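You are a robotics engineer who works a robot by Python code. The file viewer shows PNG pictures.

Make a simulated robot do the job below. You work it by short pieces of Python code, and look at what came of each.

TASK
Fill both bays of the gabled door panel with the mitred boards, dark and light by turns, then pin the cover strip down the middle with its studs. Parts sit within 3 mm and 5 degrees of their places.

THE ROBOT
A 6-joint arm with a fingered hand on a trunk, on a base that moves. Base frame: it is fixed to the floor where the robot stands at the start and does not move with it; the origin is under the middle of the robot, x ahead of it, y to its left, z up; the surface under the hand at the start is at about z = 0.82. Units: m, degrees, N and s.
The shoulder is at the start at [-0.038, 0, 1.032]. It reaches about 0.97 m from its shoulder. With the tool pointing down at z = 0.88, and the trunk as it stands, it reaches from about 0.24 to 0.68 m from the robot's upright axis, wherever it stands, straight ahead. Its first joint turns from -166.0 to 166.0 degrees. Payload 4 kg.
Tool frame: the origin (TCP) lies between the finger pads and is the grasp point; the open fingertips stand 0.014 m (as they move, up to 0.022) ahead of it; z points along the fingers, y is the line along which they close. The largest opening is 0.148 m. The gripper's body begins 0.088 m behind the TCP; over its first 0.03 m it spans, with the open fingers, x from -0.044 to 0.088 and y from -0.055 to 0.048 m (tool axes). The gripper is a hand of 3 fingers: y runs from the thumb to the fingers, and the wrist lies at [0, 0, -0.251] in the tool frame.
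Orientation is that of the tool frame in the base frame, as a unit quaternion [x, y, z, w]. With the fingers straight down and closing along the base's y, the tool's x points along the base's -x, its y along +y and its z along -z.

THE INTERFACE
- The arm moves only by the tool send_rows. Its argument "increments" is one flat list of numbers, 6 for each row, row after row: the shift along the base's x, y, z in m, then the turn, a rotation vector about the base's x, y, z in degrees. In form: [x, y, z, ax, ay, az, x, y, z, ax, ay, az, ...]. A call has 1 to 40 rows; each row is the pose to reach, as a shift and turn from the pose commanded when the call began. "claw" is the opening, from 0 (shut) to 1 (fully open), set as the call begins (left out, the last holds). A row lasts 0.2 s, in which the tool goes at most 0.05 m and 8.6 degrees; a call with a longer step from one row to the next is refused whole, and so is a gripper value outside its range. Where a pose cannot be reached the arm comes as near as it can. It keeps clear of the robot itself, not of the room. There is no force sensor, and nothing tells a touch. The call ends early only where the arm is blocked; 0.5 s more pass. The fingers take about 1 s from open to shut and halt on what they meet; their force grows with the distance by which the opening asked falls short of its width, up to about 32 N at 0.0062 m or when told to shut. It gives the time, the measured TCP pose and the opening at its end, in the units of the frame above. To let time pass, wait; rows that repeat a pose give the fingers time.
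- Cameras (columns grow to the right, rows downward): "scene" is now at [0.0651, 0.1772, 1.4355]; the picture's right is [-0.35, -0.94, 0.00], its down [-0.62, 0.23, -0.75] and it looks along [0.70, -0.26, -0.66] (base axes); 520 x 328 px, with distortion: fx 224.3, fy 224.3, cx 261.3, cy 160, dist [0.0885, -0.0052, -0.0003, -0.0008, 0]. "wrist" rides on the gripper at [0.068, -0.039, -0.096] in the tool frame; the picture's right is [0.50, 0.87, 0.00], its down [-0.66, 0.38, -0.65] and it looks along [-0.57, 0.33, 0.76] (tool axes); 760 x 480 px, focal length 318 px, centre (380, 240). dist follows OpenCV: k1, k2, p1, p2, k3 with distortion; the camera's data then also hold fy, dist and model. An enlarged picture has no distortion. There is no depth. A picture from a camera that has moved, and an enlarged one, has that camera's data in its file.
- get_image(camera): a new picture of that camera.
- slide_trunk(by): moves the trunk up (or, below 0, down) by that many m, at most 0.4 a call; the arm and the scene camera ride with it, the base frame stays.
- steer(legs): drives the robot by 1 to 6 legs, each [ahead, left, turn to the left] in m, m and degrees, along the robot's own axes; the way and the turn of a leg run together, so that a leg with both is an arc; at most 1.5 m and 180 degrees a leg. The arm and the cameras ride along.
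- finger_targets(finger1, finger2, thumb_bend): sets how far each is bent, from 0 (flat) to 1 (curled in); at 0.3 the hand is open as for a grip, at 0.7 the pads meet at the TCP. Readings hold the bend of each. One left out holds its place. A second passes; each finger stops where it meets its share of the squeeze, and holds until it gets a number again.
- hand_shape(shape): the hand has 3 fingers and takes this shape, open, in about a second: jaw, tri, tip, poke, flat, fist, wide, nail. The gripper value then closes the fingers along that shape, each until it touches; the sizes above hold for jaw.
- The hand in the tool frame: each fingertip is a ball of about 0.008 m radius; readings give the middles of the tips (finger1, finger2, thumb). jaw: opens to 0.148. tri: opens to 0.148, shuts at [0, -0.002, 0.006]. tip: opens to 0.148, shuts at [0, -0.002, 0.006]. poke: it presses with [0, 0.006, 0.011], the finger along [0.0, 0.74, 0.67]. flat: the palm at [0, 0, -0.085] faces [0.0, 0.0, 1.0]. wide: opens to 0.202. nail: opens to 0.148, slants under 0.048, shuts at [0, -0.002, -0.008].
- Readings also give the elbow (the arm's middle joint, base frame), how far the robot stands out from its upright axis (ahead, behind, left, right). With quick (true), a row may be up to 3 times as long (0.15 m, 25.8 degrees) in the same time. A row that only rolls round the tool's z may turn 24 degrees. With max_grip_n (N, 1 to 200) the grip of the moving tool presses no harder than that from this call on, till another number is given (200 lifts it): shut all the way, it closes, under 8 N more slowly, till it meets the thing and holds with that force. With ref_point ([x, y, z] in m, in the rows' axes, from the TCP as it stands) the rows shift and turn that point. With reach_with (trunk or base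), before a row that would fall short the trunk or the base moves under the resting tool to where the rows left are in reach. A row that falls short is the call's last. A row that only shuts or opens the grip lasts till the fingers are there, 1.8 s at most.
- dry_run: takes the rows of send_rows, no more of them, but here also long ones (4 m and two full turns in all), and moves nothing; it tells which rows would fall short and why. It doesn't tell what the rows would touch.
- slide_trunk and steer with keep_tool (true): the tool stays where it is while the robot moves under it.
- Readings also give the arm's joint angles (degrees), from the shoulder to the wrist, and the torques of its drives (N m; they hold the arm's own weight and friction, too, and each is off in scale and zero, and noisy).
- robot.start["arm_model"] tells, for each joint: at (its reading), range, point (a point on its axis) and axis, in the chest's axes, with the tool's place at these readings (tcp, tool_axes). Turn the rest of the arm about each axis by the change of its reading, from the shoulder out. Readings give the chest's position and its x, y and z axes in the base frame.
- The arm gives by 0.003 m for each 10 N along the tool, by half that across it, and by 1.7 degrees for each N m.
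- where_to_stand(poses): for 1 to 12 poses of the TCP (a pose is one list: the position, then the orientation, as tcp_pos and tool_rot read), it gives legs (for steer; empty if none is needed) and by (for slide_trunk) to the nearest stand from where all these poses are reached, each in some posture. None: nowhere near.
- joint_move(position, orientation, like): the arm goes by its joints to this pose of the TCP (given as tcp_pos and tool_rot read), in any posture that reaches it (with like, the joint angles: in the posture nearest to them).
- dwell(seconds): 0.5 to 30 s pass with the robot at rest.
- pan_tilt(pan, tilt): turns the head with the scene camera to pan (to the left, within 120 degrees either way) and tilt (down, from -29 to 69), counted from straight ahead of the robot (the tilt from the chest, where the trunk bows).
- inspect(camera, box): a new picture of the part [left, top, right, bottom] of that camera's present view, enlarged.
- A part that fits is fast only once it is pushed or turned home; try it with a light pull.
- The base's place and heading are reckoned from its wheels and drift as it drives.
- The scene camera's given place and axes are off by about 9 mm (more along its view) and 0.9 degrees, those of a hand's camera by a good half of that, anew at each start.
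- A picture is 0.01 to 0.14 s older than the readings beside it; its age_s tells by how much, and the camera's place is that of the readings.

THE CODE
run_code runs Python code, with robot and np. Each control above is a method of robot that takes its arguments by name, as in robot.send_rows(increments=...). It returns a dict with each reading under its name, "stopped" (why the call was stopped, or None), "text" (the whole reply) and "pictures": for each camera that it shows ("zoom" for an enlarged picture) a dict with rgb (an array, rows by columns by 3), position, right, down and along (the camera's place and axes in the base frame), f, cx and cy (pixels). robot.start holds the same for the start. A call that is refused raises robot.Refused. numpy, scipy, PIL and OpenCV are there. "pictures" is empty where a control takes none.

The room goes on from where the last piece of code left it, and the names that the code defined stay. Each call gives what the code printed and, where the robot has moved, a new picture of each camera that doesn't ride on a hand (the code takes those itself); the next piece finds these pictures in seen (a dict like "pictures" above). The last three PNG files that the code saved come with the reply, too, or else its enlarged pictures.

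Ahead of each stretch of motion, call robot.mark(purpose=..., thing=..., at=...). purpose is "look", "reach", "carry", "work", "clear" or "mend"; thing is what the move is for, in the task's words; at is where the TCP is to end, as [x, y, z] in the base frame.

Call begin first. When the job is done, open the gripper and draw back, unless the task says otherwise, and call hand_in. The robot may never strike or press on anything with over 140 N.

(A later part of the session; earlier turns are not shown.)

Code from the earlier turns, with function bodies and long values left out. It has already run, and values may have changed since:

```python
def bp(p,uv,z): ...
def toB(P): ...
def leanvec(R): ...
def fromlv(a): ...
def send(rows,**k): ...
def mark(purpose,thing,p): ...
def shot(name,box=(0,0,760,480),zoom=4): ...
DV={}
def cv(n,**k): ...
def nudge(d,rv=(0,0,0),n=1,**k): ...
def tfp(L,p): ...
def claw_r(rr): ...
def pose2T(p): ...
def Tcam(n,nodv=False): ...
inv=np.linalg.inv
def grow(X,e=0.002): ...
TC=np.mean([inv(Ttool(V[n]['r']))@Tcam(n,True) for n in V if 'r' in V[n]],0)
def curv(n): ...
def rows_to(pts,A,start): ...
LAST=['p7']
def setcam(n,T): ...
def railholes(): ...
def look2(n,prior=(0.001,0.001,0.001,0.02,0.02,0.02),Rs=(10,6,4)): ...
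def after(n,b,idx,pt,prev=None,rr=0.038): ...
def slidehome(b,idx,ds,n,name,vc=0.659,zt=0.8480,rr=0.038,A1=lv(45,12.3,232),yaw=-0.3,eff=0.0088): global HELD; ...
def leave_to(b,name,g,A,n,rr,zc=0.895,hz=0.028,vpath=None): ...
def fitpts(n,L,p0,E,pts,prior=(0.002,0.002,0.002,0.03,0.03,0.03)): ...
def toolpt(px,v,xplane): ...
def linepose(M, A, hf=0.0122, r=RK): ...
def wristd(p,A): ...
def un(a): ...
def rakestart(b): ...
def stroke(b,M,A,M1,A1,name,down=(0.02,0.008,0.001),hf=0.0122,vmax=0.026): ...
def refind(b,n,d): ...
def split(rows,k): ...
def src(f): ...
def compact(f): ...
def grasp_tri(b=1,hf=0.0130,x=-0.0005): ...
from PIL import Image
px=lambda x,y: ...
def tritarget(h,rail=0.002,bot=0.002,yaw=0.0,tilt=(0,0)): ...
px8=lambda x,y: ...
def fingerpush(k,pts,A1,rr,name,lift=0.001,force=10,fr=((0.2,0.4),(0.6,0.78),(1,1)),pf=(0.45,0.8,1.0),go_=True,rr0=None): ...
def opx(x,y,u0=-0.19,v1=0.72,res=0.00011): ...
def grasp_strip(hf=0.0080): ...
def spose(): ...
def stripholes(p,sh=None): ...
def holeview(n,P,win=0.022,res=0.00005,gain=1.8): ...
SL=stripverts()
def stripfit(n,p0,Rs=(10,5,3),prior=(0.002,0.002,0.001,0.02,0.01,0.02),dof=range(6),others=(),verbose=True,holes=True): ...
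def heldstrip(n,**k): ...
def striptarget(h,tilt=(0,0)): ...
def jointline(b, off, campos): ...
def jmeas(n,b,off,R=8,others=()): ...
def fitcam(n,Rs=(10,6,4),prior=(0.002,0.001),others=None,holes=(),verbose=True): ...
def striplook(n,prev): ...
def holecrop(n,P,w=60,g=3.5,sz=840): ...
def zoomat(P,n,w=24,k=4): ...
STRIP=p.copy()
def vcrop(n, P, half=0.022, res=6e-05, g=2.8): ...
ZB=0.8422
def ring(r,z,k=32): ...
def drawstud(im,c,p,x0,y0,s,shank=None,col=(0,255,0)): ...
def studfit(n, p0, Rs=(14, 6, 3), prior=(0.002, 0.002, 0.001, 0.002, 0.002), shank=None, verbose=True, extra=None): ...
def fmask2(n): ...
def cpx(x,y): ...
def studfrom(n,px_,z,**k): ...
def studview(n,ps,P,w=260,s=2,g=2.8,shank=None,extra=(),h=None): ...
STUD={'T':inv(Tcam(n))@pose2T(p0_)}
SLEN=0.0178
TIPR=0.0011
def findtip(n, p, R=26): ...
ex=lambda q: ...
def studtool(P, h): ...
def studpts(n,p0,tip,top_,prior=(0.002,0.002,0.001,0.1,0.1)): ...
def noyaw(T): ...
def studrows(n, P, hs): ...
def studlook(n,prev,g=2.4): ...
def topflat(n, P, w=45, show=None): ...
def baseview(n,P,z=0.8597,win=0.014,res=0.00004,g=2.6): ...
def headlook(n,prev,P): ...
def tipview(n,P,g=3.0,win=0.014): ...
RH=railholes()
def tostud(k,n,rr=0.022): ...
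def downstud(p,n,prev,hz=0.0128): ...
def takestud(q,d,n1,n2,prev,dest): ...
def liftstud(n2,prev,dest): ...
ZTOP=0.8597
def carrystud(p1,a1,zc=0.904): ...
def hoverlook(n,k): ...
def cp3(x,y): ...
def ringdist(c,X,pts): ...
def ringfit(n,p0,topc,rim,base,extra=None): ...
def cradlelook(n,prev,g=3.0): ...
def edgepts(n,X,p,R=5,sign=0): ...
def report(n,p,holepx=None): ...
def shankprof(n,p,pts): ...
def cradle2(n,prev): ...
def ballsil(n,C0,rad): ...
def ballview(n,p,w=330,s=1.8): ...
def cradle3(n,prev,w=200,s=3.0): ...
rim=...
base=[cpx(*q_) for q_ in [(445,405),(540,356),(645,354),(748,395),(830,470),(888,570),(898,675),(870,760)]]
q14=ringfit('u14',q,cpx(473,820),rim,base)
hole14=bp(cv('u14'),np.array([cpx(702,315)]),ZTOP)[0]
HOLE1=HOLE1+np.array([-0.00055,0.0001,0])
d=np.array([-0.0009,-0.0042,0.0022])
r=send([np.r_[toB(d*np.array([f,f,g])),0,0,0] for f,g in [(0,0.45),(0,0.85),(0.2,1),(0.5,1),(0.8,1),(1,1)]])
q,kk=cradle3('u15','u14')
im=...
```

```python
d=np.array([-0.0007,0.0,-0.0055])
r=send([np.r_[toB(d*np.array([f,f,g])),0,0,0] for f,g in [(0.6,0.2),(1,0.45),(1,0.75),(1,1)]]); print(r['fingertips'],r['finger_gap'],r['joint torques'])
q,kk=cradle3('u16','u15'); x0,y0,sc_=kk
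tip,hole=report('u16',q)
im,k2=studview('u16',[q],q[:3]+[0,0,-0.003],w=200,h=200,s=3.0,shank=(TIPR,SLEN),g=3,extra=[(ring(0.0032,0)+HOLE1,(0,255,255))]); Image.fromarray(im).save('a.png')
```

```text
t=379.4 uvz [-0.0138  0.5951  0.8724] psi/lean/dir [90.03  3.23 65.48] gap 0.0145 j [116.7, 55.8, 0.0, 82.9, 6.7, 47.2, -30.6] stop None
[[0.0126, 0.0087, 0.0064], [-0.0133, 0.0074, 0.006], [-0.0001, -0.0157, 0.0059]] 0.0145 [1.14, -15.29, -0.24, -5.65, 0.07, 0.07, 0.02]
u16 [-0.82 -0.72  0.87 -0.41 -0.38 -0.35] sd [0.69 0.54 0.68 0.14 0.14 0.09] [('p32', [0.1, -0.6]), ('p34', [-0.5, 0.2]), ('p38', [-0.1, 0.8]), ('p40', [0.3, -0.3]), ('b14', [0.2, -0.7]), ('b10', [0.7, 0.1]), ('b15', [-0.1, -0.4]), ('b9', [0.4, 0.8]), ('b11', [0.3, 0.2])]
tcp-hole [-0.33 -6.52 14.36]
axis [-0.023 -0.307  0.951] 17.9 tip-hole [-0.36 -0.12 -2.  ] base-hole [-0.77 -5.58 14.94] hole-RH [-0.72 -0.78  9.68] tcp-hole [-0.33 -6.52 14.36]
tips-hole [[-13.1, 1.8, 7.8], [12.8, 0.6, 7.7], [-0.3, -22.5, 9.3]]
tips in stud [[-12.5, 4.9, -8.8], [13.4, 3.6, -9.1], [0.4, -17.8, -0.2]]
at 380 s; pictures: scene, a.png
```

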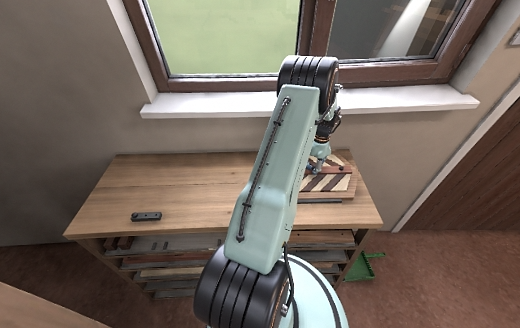

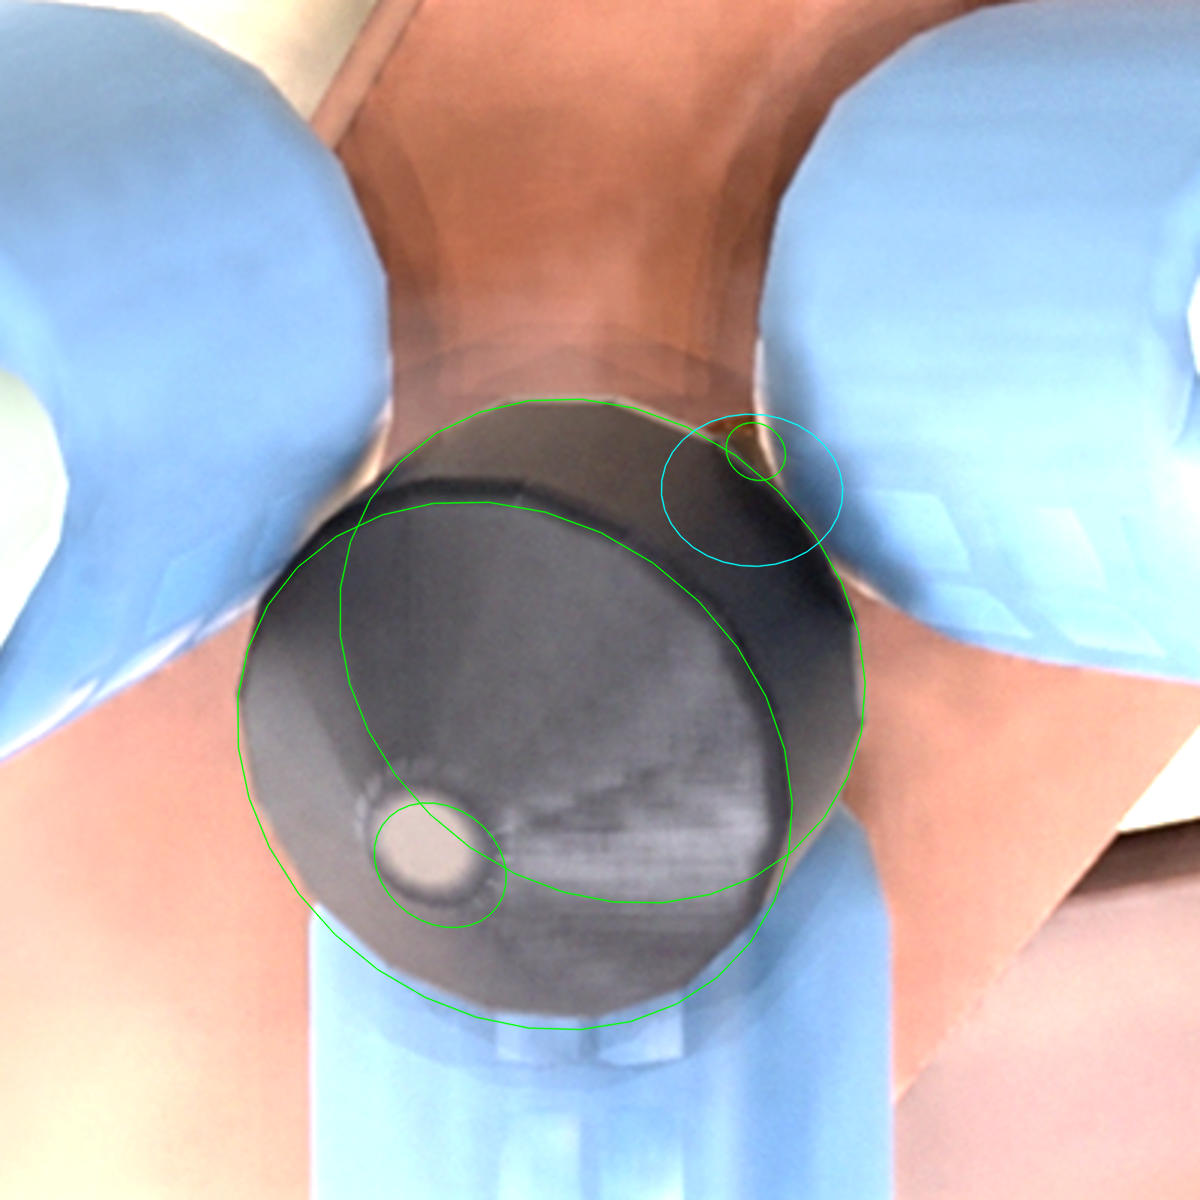

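```python
d=np.array([0.0007,0.0058,0.0010])
mark('mend','stud',curv('u16')[0]+d)
r=send([np.r_[toB(d*np.array([f,f,g])),0,0,0] for f,g in [(0.4,0.7),(0.7,1),(0.9,1),(1,1),(1,1)]],claw=claw_r(0.0183)); print(r['fingertips'],r['finger_gap'],r['joint torques'])
q,kk=cradle3('u17','u16',w=240,s=2.5); x0,y0,sc_=kk
```

```text
t=380.6 uvz [-0.0129  0.6008  0.8751] psi/lean/dir [90.03  3.23 65.48] gap 0.02 j [116.6, 56.4, 0.0, 81.4, 6.6, 48.1, -30.3] stop None
[[0.0146, 0.0089, 0.0056], [-0.0161, 0.0095, 0.0056], [0.0008, -0.0178, 0.0065]] 0.02 [1.73, -15.91, -0.33, -6.76, 0.04, 0.16, 0.03]
u17 [ 1.67 -1.77  0.39 -0.42 -0.68 -0.46] sd [0.69 0.52 0.67 0.14 0.13 0.09] [('p32', [-0.0, -0.6]), ('p34', [-0.5, 0.1]), ('p38', [-0.3, 0.9]), ('p40', [-0.0, -0.5]), ('b14', [0.2, -0.6]), ('b10', [0.6, 0.3]), ('b15', [0.0, -0.3]), ('b9', [0.3, 0.9]), ('b11', [0.3, 0.2])]
tcp-hole [ 0.6  -1.24 14.95]
at 381 s; pictures: scene, a.png
```

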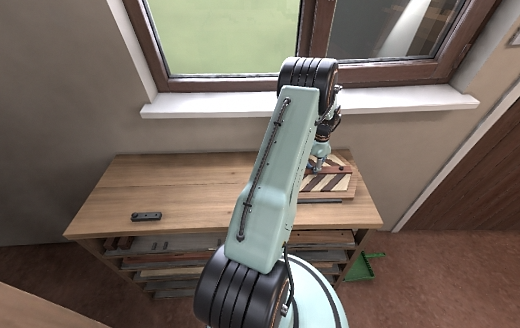

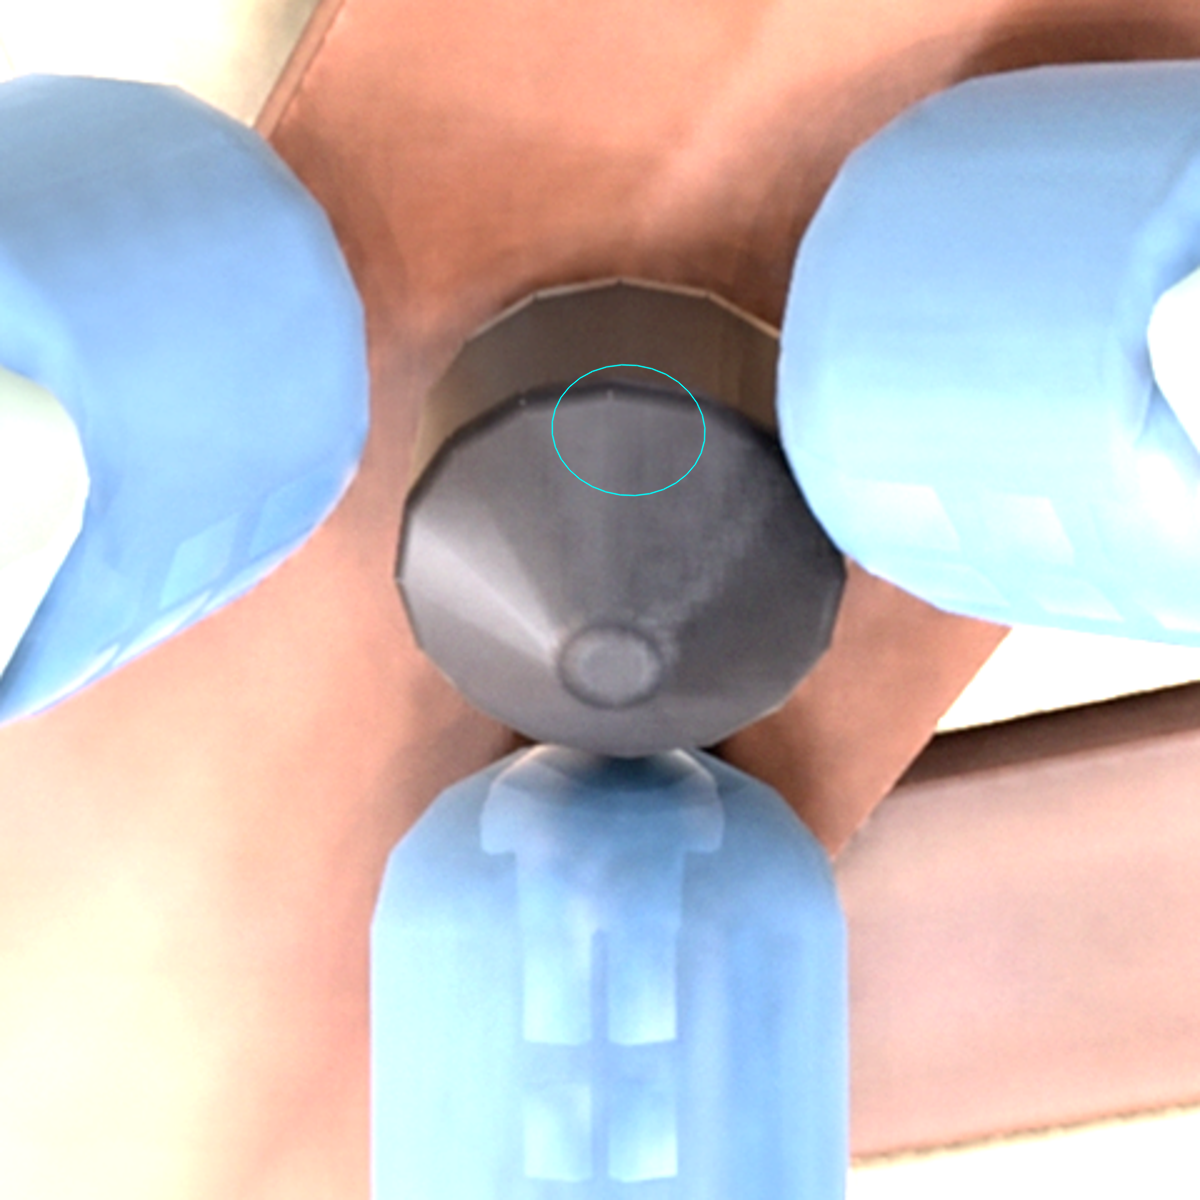

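```python
rim=[cpx(*q_) for q_ in [(395,577),(403,505),(450,437),(522,394),(610,381),(700,395),(847,572),(832,645),(782,708),(640,757),(470,703),(415,645)]]
base=[cpx(*q_) for q_ in [(465,340),(535,295),(620,279),(710,293),(778,330),(425,405)]]
q17=ringfit('u17',np.r_[RH[1][:2],0.861,0,0,0],cpx(610,665),rim,base)
tip,hole=report('u17',q17); print('base-RH',((q17[:3]-np.r_[RH[1][:2],ZTOP])*1000).round(2))
STUD['p']=q17; STUD['T']=inv(Tcam('u17'))@pose2T(q17)
# stud 1 for comparison
p1_=studfit('u17',np.r_[RH[2][:2],ZTOP,0,0,0],Rs=(10,5,3),prior=(0.002,0.002,0.002,0.002,0.002)); print('stud1',((p1_[:3]-np.r_[RH[2][:2],ZTOP])*1000).round(2))
im,k2=studview('u17',[q17],q17[:3]+[0,0,0.004],w=240,h=240,s=2.5,g=3); Image.fromarray(im).save('a.png')
```

```text
[-0.0147  0.6011  0.8629] [ 1.3 -1.3] res [-0.2 -0.4 -0.1 -0.8 -0.6 -0.6  0.3 -0.3 -0.9 -0.6 -0.1  1.2  1.1 -0.6
 -0.1  0.7  1.2  0.7 -0.1 -0.5] sd [0.19 0.09 0.29 7.46 8.09]
axis [-0.023 -0.022  0.999] 1.8 tip-hole [  0.05   0.58 -14.58] base-hole [-0.36  0.19  3.21] hole-RH [-0.72 -0.78  9.68] tcp-hole [ 0.6  -1.24 14.95]
tips-hole [[-14.1, 7.3, 9.3], [16.5, 8.0, 8.5], [-0.3, -19.4, 9.4]]
tips in stud [[-13.6, 7.3, 6.2], [17.0, 7.9, 4.7], [0.2, -19.4, 6.6]]
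base-RH [-1.08 -0.6   3.21]
 stud u17 68 [0.10129 0.60139 0.86018] [-0.  0.] res 0.7 sd [0.75 0.14 0.44 1.99 1.99]
stud1 [ 0.03 -0.11  0.48]
at 381 s; pictures: a.png
```

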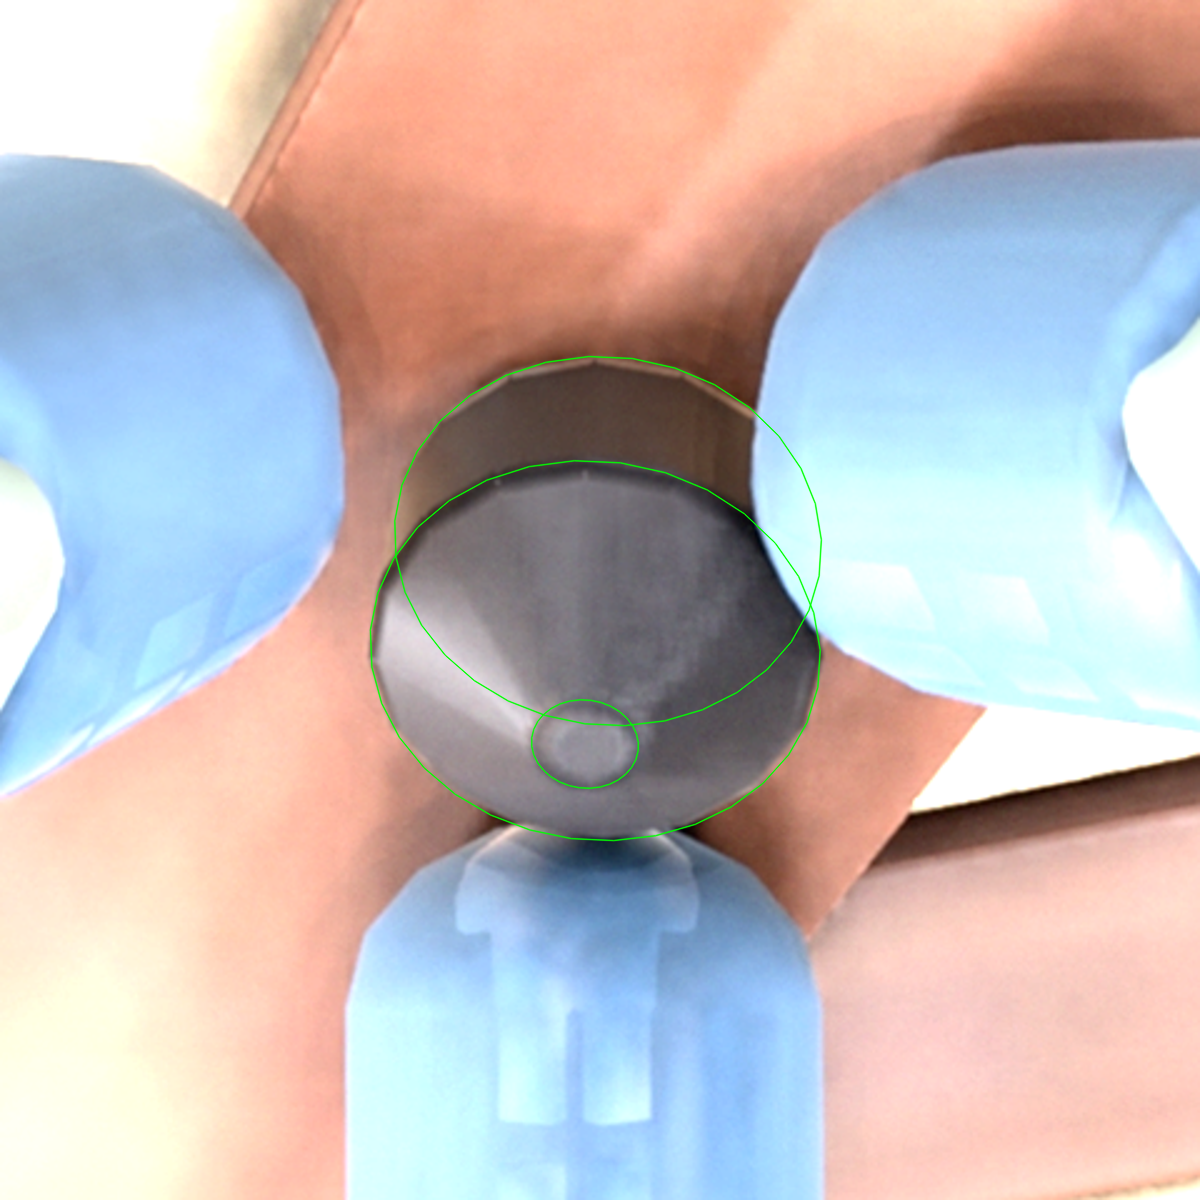

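```python
mark('work','stud',np.r_[RH[1][:2],0.8745])
r=nudge([0,0,0.0034],n=2); print(r['fingertips'],r['joint torques'])
r=send([np.zeros(6)]*2,claw=0.0,max_grip_n=12); print(r['fingertips'],r['finger_gap'],r['joint torques'])
r=nudge([0,0,-0.007],n=4); print(r['fingertips'],r['finger_gap'],r['joint torques'])
headlook('u18','u17',RH[1])
im,k2=studview('u18',[np.r_[RH[1][:2],ZTOP+0.0005,0,0,0]],np.r_[RH[1][:2],ZTOP+0.006],w=240,h=240,s=2.5,g=3); Image.fromarray(im).save('a.png'); x0,y0,sc_=k2
Image.fromarray(tipview('u18',RH[1])).save('b.png')
```

```text
t=381.3 uvz [-0.0123  0.6011  0.8783] psi/lean/dir [90.03  3.23 65.48] gap 0.0199 j [116.6, 56.1, 0.0, 81.4, 6.6, 48.4, -30.3] stop None
[[0.0146, 0.0089, 0.0056], [-0.0161, 0.0095, 0.0056], [0.0008, -0.0178, 0.0065]] [1.63, -16.22, -0.23, -6.52, 0.03, 0.17, 0.01]
t=382.6 uvz [-0.0127  0.6014  0.8794] psi/lean/dir [90.14  3.23 65.53] gap 0.008 j [116.6, 56.0, 0.0, 81.4, 6.5, 48.5, -30.3] stop None
[[0.0098, 0.0051, 0.0064], [-0.01, 0.0051, 0.0056], [0.0004, -0.0093, 0.0048]] 0.008 [1.32, -15.04, -0.35, -4.86, 0.0, 0.31, -0.03]
t=383.6 uvz [-0.0124  0.6014  0.8772] psi/lean/dir [90.03  2.89 64.75] gap 0.0076 j [116.6, 56.2, 0.0, 81.4, 6.5, 48.1, -30.2] stop None
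[[0.0096, 0.0048, 0.0047], [-0.01, 0.0051, 0.0056], [0.0004, -0.0093, 0.0048]] 0.0076 [0.39, -9.67, -0.18, -0.71, 0.29, 0.62, -0.04]
u18 [ 1.65 -2.13 -0.85 -0.16 -0.37 -0.24] sd [0.75 0.55 0.74 0.15 0.15 0.09] [('p32', [0.0, -0.4]), ('p34', [-0.5, 0.3]), ('p38', [-0.5, 0.9]), ('p40', [-0.0, -0.4]), ('b14', [0.1, -0.6]), ('b10', [0.5, 0.4]), ('b15', [-0.1, -0.3]), ('b9', [0.3, 0.5]), ('b11', [0.2, 0.3])]
tcp [-0.0134  0.6008  0.878 ] [90.08  1.2   2.68] tips [[-9.5, 3.7, 13.6], [10.1, 4.0, 12.3], [-0.3, -10.4, 14.0]]
at 384 s; pictures: scene, a.png, b.png
```

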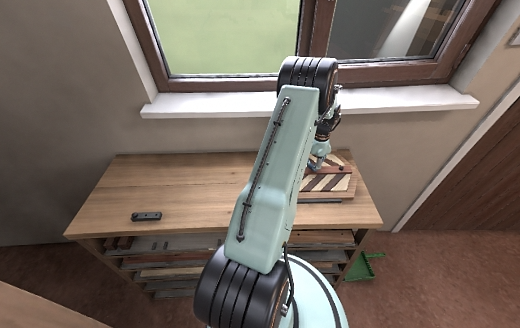

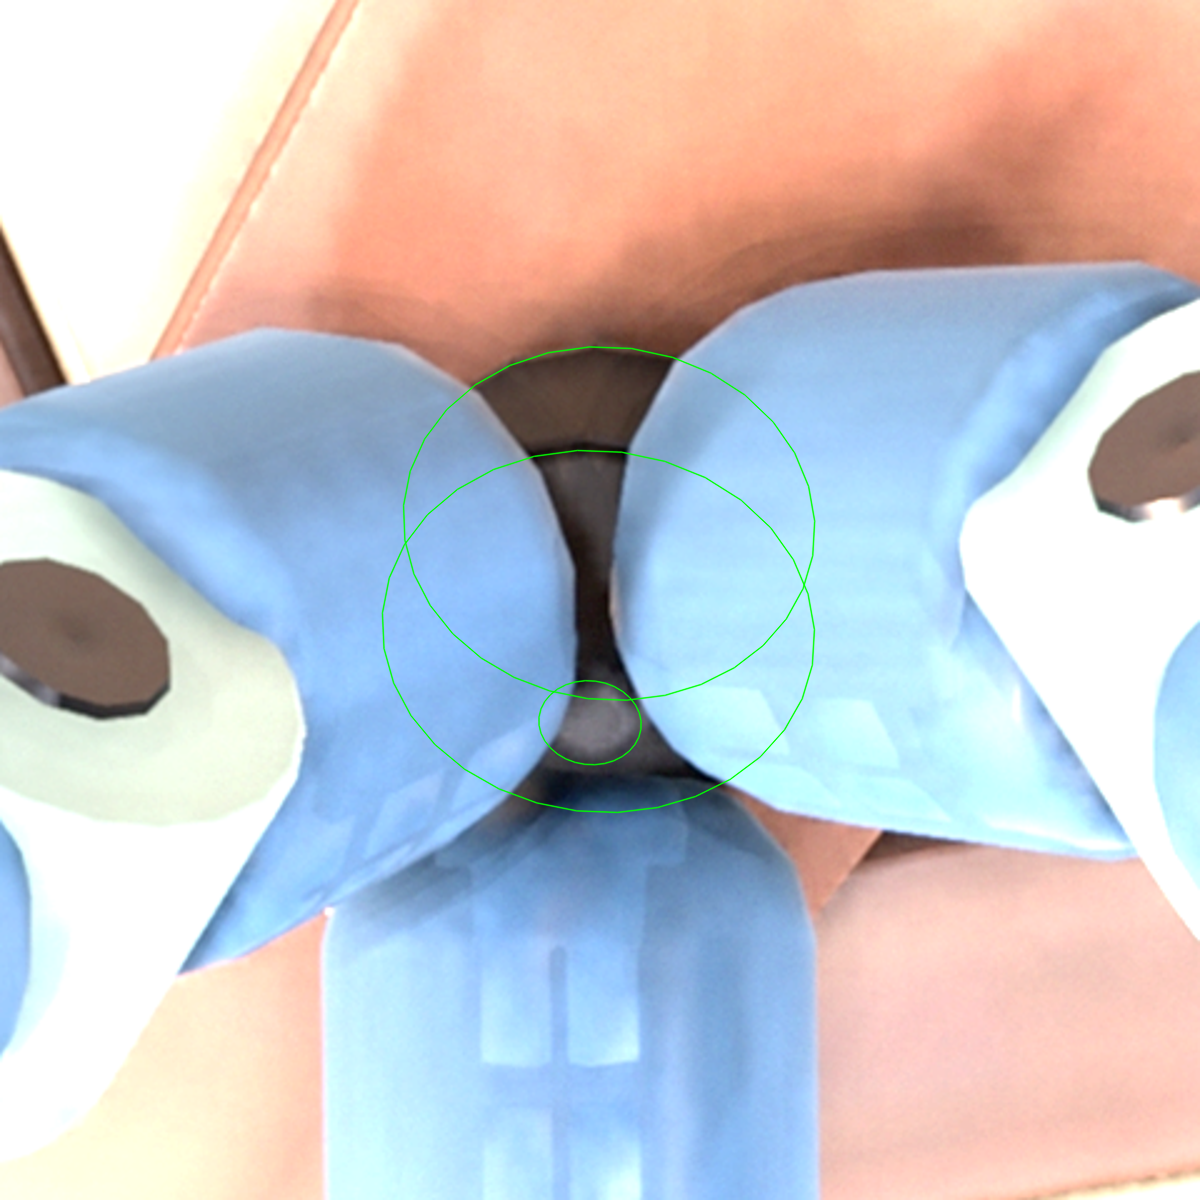

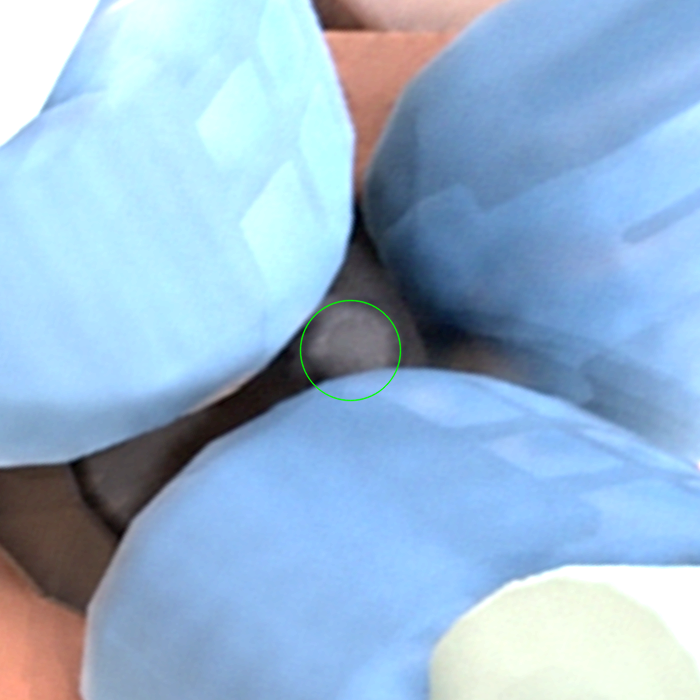

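```python
r=send([np.r_[toB([0,0,z]),0,0,0] for z in (0.0032,0.0028,0.0026)],claw=claw_r(0.0195)); print(r['fingertips'],r['joint torques'])
r=send([np.zeros(6)]*2,claw=0.0,max_grip_n=3); print(r['fingertips'],r['finger_gap'],r['joint torques'])
headlook('u19','u18',RH[1]); a=tipview('u19',RH[1])
r=nudge([0,0,0.0065],n=4); print(r['fingertips'],r['finger_gap'],r['joint torques'])
headlook('u20','u19',RH[1]); b=tipview('u20',RH[1])
Image.fromarray(np.concatenate([a,b],1)).save('b.png')
im,k2=studview('u20',[np.r_[RH[1][:2],ZTOP+0.0005,0,0,0]],np.r_[RH[1][:2],ZTOP+0.006],w=240,h=240,s=2.0,g=3); Image.fromarray(im).save('a.png')
```

```text
t=384.7 uvz [-0.0139  0.6014  0.8737] psi/lean/dir [90.14  3.23 65.53] gap 0.0249 j [116.5, 56.5, 0.0, 81.3, 6.6, 48.1, -30.3] stop None
[[0.0177, 0.0104, 0.0056], [-0.0176, 0.0108, 0.0062], [0.0005, -0.0198, 0.0062]] [1.66, -15.91, -0.21, -6.81, 0.02, 0.11, 0.0]
t=385.6 uvz [-0.0138  0.6016  0.8737] psi/lean/dir [90.14  3.11 65.31] gap 0.0132 j [116.5, 56.5, 0.0, 81.3, 6.6, 48.1, -30.3] stop None
[[0.0131, 0.007, 0.0076], [-0.0139, 0.008, 0.0056], [0.0004, -0.0137, 0.0059]] 0.0132 [1.55, -15.69, -0.36, -6.1, -0.09, 0.12, 0.02]
u19 [-0.49 -0.36  0.85 -0.3   1.09 -0.01] sd [0.73 0.53 0.71 0.15 0.14 0.09] [('p32', [0.1, -0.5]), ('p34', [-0.4, 0.2]), ('p38', [-0.2, 0.8]), ('p40', [0.1, -0.4]), ('b14', [0.1, -0.7]), ('b10', [0.6, 0.3]), ('b15', [-0.0, -0.4]), ('b9', [0.3, 0.9]), ('b11', [0.3, 0.3])]
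tcp [-0.0141  0.6006  0.8743] [90.1   1.39  2.96] tips [[-13.8, 5.6, 6.9], [13.3, 6.7, 8.2], [-1.0, -15.0, 9.4]]
t=386.8 uvz [-0.0137  0.6023  0.88  ] psi/lean/dir [90.14  3.34 65.74] gap 0.0122 j [116.6, 56.0, 0.0, 81.4, 6.6, 48.6, -30.3] stop None
[[0.01, 0.006, 0.0046], [-0.0103, 0.0057, 0.0037], [0.0003, -0.0107, 0.0056]] 0.0122 [1.55, -15.95, -0.38, -6.76, -0.11, 0.24, 0.03]
u20 [ 0.11  0.35 -0.11 -0.25 -0.15 -1.22] sd [0.77 0.56 0.74 0.16 0.15 0.09] [('p32', [-0.1, -0.2]), ('p34', [-0.6, 0.4]), ('p38', [-0.3, 0.8]), ('p40', [0.2, -0.3]), ('b14', [0.0, -0.6]), ('b10', [0.7, 0.4]), ('b15', [-0.0, -0.3]), ('b9', [0.2, 0.4]), ('b11', [0.3, 0.3])]
tcp [-0.014   0.6004  0.8798] [90.1   1.41  2.99] tips [[-10.5, 4.5, 15.5], [9.8, 4.3, 15.9], [-0.8, -12.2, 15.1]]
at 393 s; pictures: scene, b.png, a.png
```

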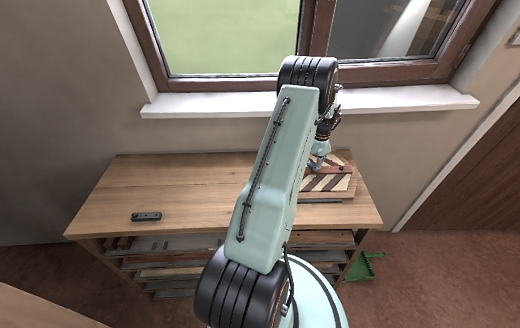

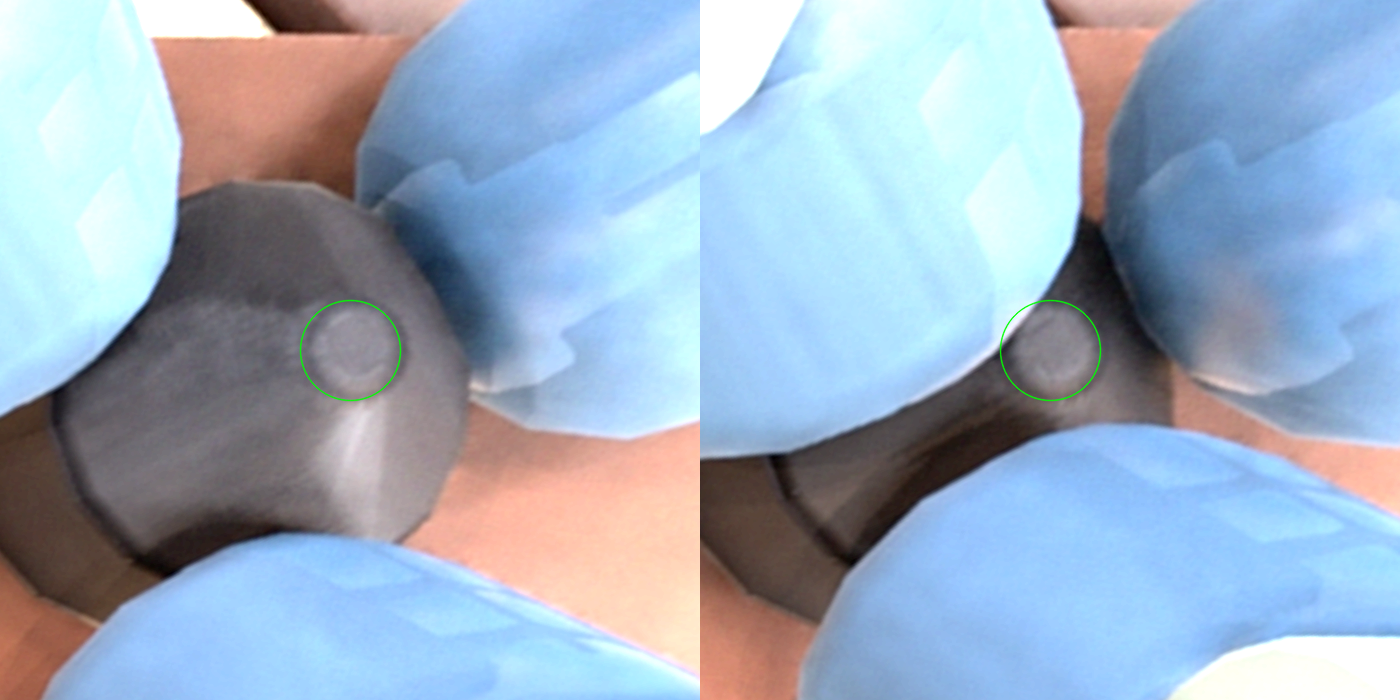

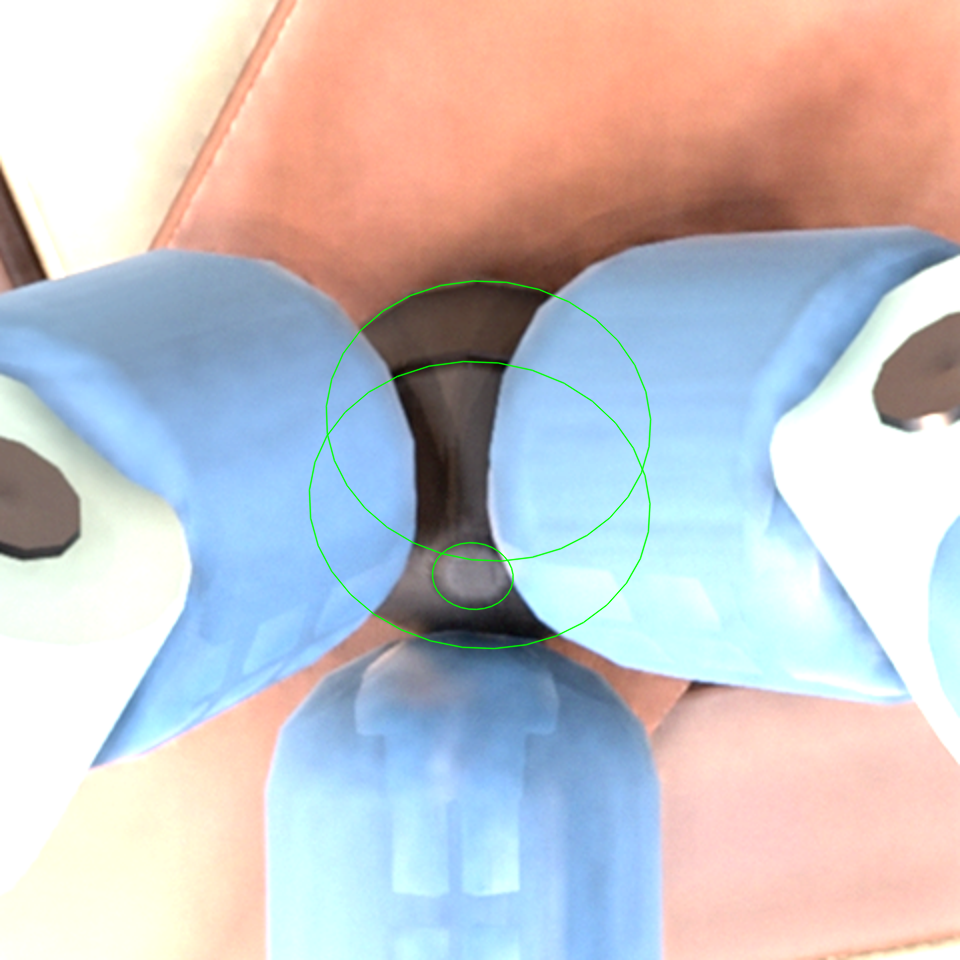

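```python
ps=tostud(2,'v1')
```

```text
20 rows: every row is in reach
[[-0.02, 0.599, 0.895], [-0.057, 0.589, 0.899], [-0.094, 0.579, 0.899]]
t=399.7 uvz [-0.6849  0.4192  0.8767] psi/lean/dir [ 90.14   0.16 116.65] gap 0.0275 j [40.4, 43.5, 0.0, 95.0, 6.1, 37.7, 46.0] stop None
[[0.0192, 0.0114, 0.0061], [-0.0191, 0.0112, 0.0063], [0.0003, -0.022, 0.0057]]
 stud v1 60 [-0.68785  0.41946  0.84251] [-0.  0.] res 0.38 sd [0.19 0.1  0.35 1.99 2.  ]
tool minus stud [ 1.57 -0.57 34.64] [ 9.01455823e+01 -2.45436952e-02  1.99578355e-01]
at 400 s; pictures: scene, a.png
```

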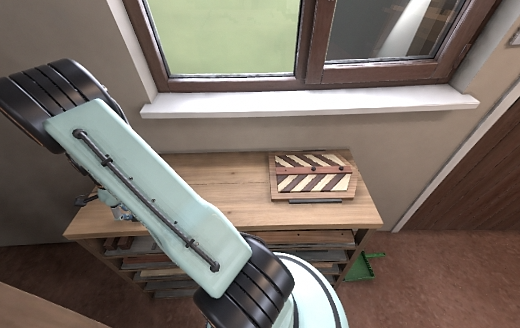

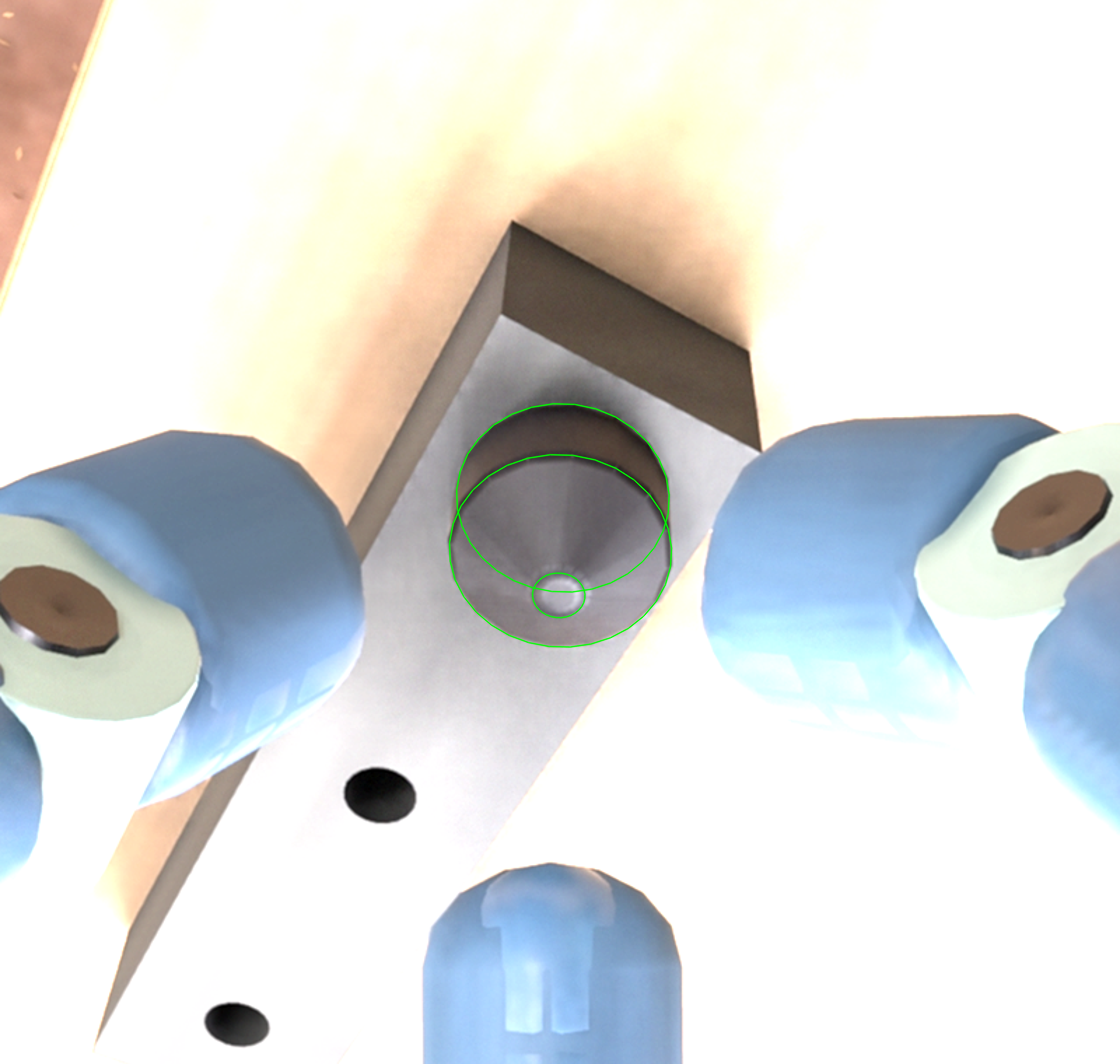

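```python
ps2=ps.copy(); ps2[1]-=0.0012
st=curv('v1'); g=np.r_[ps2[:2],ZB+0.0131]; A=np.array([90.,0,0])
r=send(rows_to([g+[0,0,0.012],g+[0,0,0.004],g+[0,0,0.001],g],A,st)); print(r['fingertips'],r['joint torques'])
shot('v2',box=(190,0,570,330)); LAST[0]='v2'; DV['v2']=DV['v1'].copy()
q=studfit('v2',ps,Rs=(20,8,4,3),prior=(0.003,0.003,0.003,0.002,0.002)); s=curv('v2'); e=s[0]-q[:3]; print('tool minus stud',(e*1000).round(2),leanvec(s[1]))
im,_=studview('v2',[q],q[:3]+[0,0,0.005],w=400,h=380,s=1.4,g=2.0); Image.fromarray(im).save('a.png')
```

```text
t=400.7 uvz [-0.6886  0.42    0.8545] psi/lean/dir [ 90.14   0.16 116.65] gap 0.0275 j [40.0, 46.1, 0.0, 94.2, 6.3, 35.8, 46.0] stop None
[[0.0192, 0.0114, 0.0061], [-0.0191, 0.0112, 0.0063], [0.0003, -0.022, 0.0057]] [0.74, -15.51, -0.26, -5.72, 0.02, 0.05, 0.04]
 stud v2 52 [-0.68896  0.42101  0.84355] [-0.  0.] res 0.53 sd [0.28 0.15 0.48 1.99 2.  ]
tool minus stud [-0.86 -0.96 12.07] [9.00716199e+01 6.61430891e-02 9.28232122e-02]
at 401 s; pictures: scene, a.png
```

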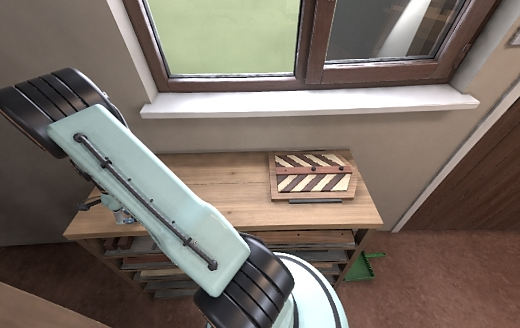

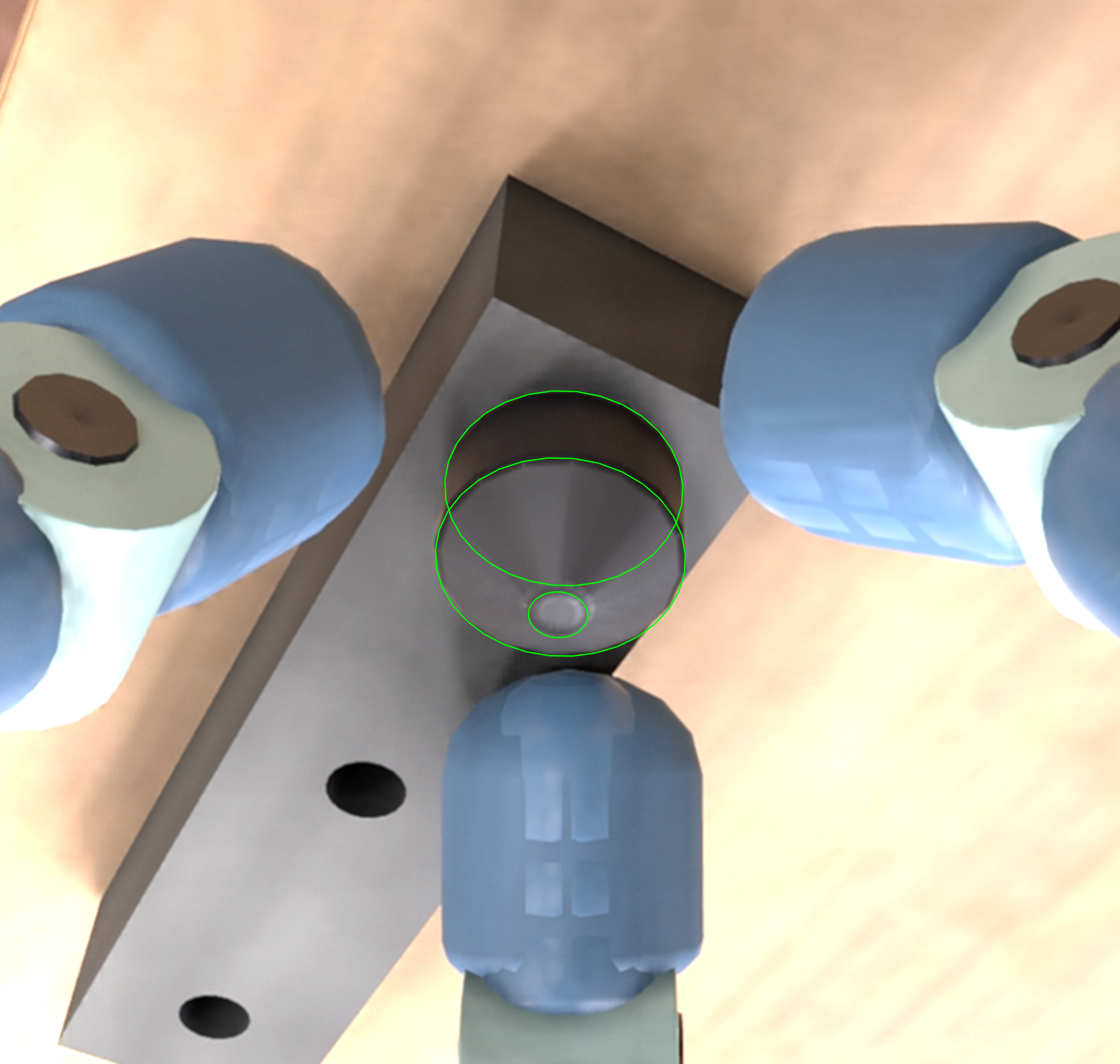

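```python
k=takestud(q,np.array([0.0005,-0.0004,0.0]),'v3','v4','v2',RH[0]); print(k)
if k is not None: x0,y0,sc_=k
```

```text
t=402.0 uvz [-0.6863  0.4203  0.8551] psi/lean/dir [ 90.14   0.16 116.65] gap 0.0135 j [40.1, 46.0, 0.0, 94.4, 6.4, 35.7, 45.9] stop None
[[0.0129, 0.0073, 0.0063], [-0.0123, 0.0079, 0.0062], [0.0004, -0.0151, 0.0058]] [0.93, -14.84, -0.29, -5.71, 0.05, 0.04, 0.0]
 stud v3 19 [-0.68845  0.41925  0.84355] [0.1  0.03] res 0.67 sd [ 0.35  0.21  0.56 19.49 19.91]
tool minus stud [ 0.99 -0.65 12.03]
t=403.6 uvz [-0.6866  0.4201  0.8869] psi/lean/dir [ 90.14   0.16 116.65] gap 0.0134 j [40.3, 42.3, 0.0, 95.0, 6.0, 38.7, 46.2] stop None
[[0.0129, 0.0073, 0.0063], [-0.0123, 0.0079, 0.0062], [0.0004, -0.0151, 0.0058]] [0.85, -14.62, -0.44, -6.44, 0.04, 0.11, 0.01]
 stud v4 22 [-0.68771  0.41995  0.87356] [-0.13  0.65] res 0.44 sd [ 0.35  0.21  0.48 27.85 28.65]
tool minus stud [ 0.29 -0.65 13.24] [9.00997817e+01 4.04841201e-02 1.70924546e-01]
(np.int64(412), np.int64(490), 2.0)
at 404 s; pictures: scene, a.png
```

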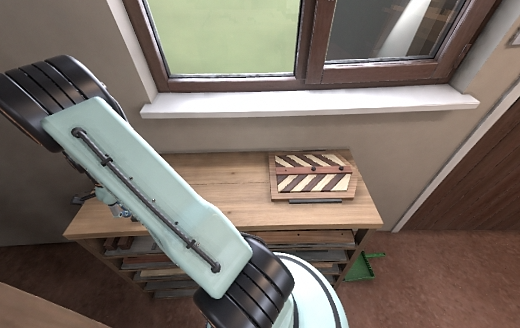

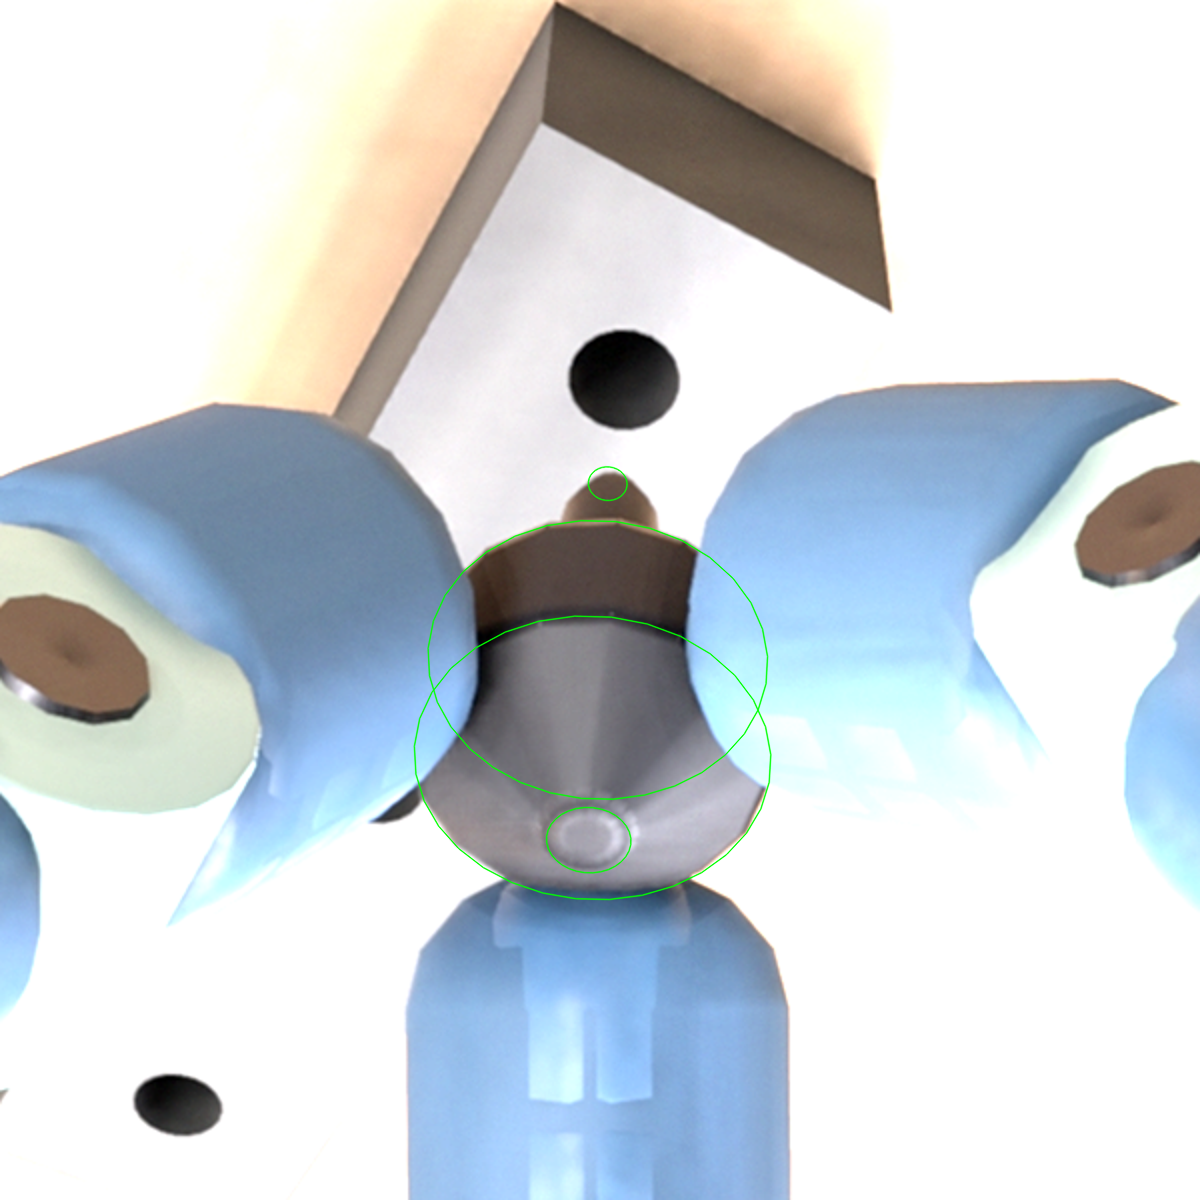

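```python
p=studpts('v4',STUD['p'],cpx(611,490),cpx(588,838))
p1,a1=studtool(RH[0],0.0058); print(p1,a1)
a1=np.array([90.,0,0]) if np.hypot(a1[1],a1[2])<1.2 else a1
Ts=TC@STUD['T']; tipl=(Ts@np.r_[0,0,-SLEN,1])[:3]; p1=np.r_[RH[0][:2]+[-0.0012,-0.0004],ZTOP+0.0058]-fromlv(a1).apply(tipl); print(p1,a1)
carrystud(p1,a1)
x0,y0,sc_=hoverlook('v5',0)
```

```text
stud v4 22 [-0.68742  0.42016  0.87318] [0.66 0.08] res 0.64 sd [0.3  0.15 0.47 4.86 5.79]
[-0.12856914  0.60109712  0.89692332] [ 9.00000000e+01 -3.99010524e-02  8.34764990e-01]
[-0.12974726  0.60023939  0.89690967] [90.  0.  0.]
19 rows: every row is in reach
t=407.8 uvz [-0.1291  0.6009  0.8956] psi/lean/dir [ 89.99   0.32 296.58] gap 0.0135 j [105.7, 46.7, 0.0, 95.9, 8.7, 39.1, -21.4] stop None
[[0.0129, 0.0073, 0.0063], [-0.0131, 0.0072, 0.0066], [-0.0007, -0.0139, 0.0058]] [1.31, -15.32, -0.27, -5.82, 0.01, -0.09, 0.03]
v5 [ 0.27  0.05 -0.35  0.36 -1.06  1.24] sd [0.74 0.84 0.77 0.25 0.18 0.08] [('p4', [-0.0, -0.1]), ('p6', [-0.1, 0.3]), ('p32', [0.2, -0.2]), ('p34', [-0.3, 0.0]), ('p36', [0.4, -0.4]), ('p38', [0.2, 0.3]), ('p40', [-0.1, -0.2]), ('b13', [-0.1, -0.2]), ('b14', [0.4, -0.0]), ('b10', [0.1, -0.0]), ('b15', [-0.1, -0.1]), ('b9', [-0.2, 0.6]), ('b11', [0.3, 0.4])]
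at 408 s; pictures: scene, a.png
```

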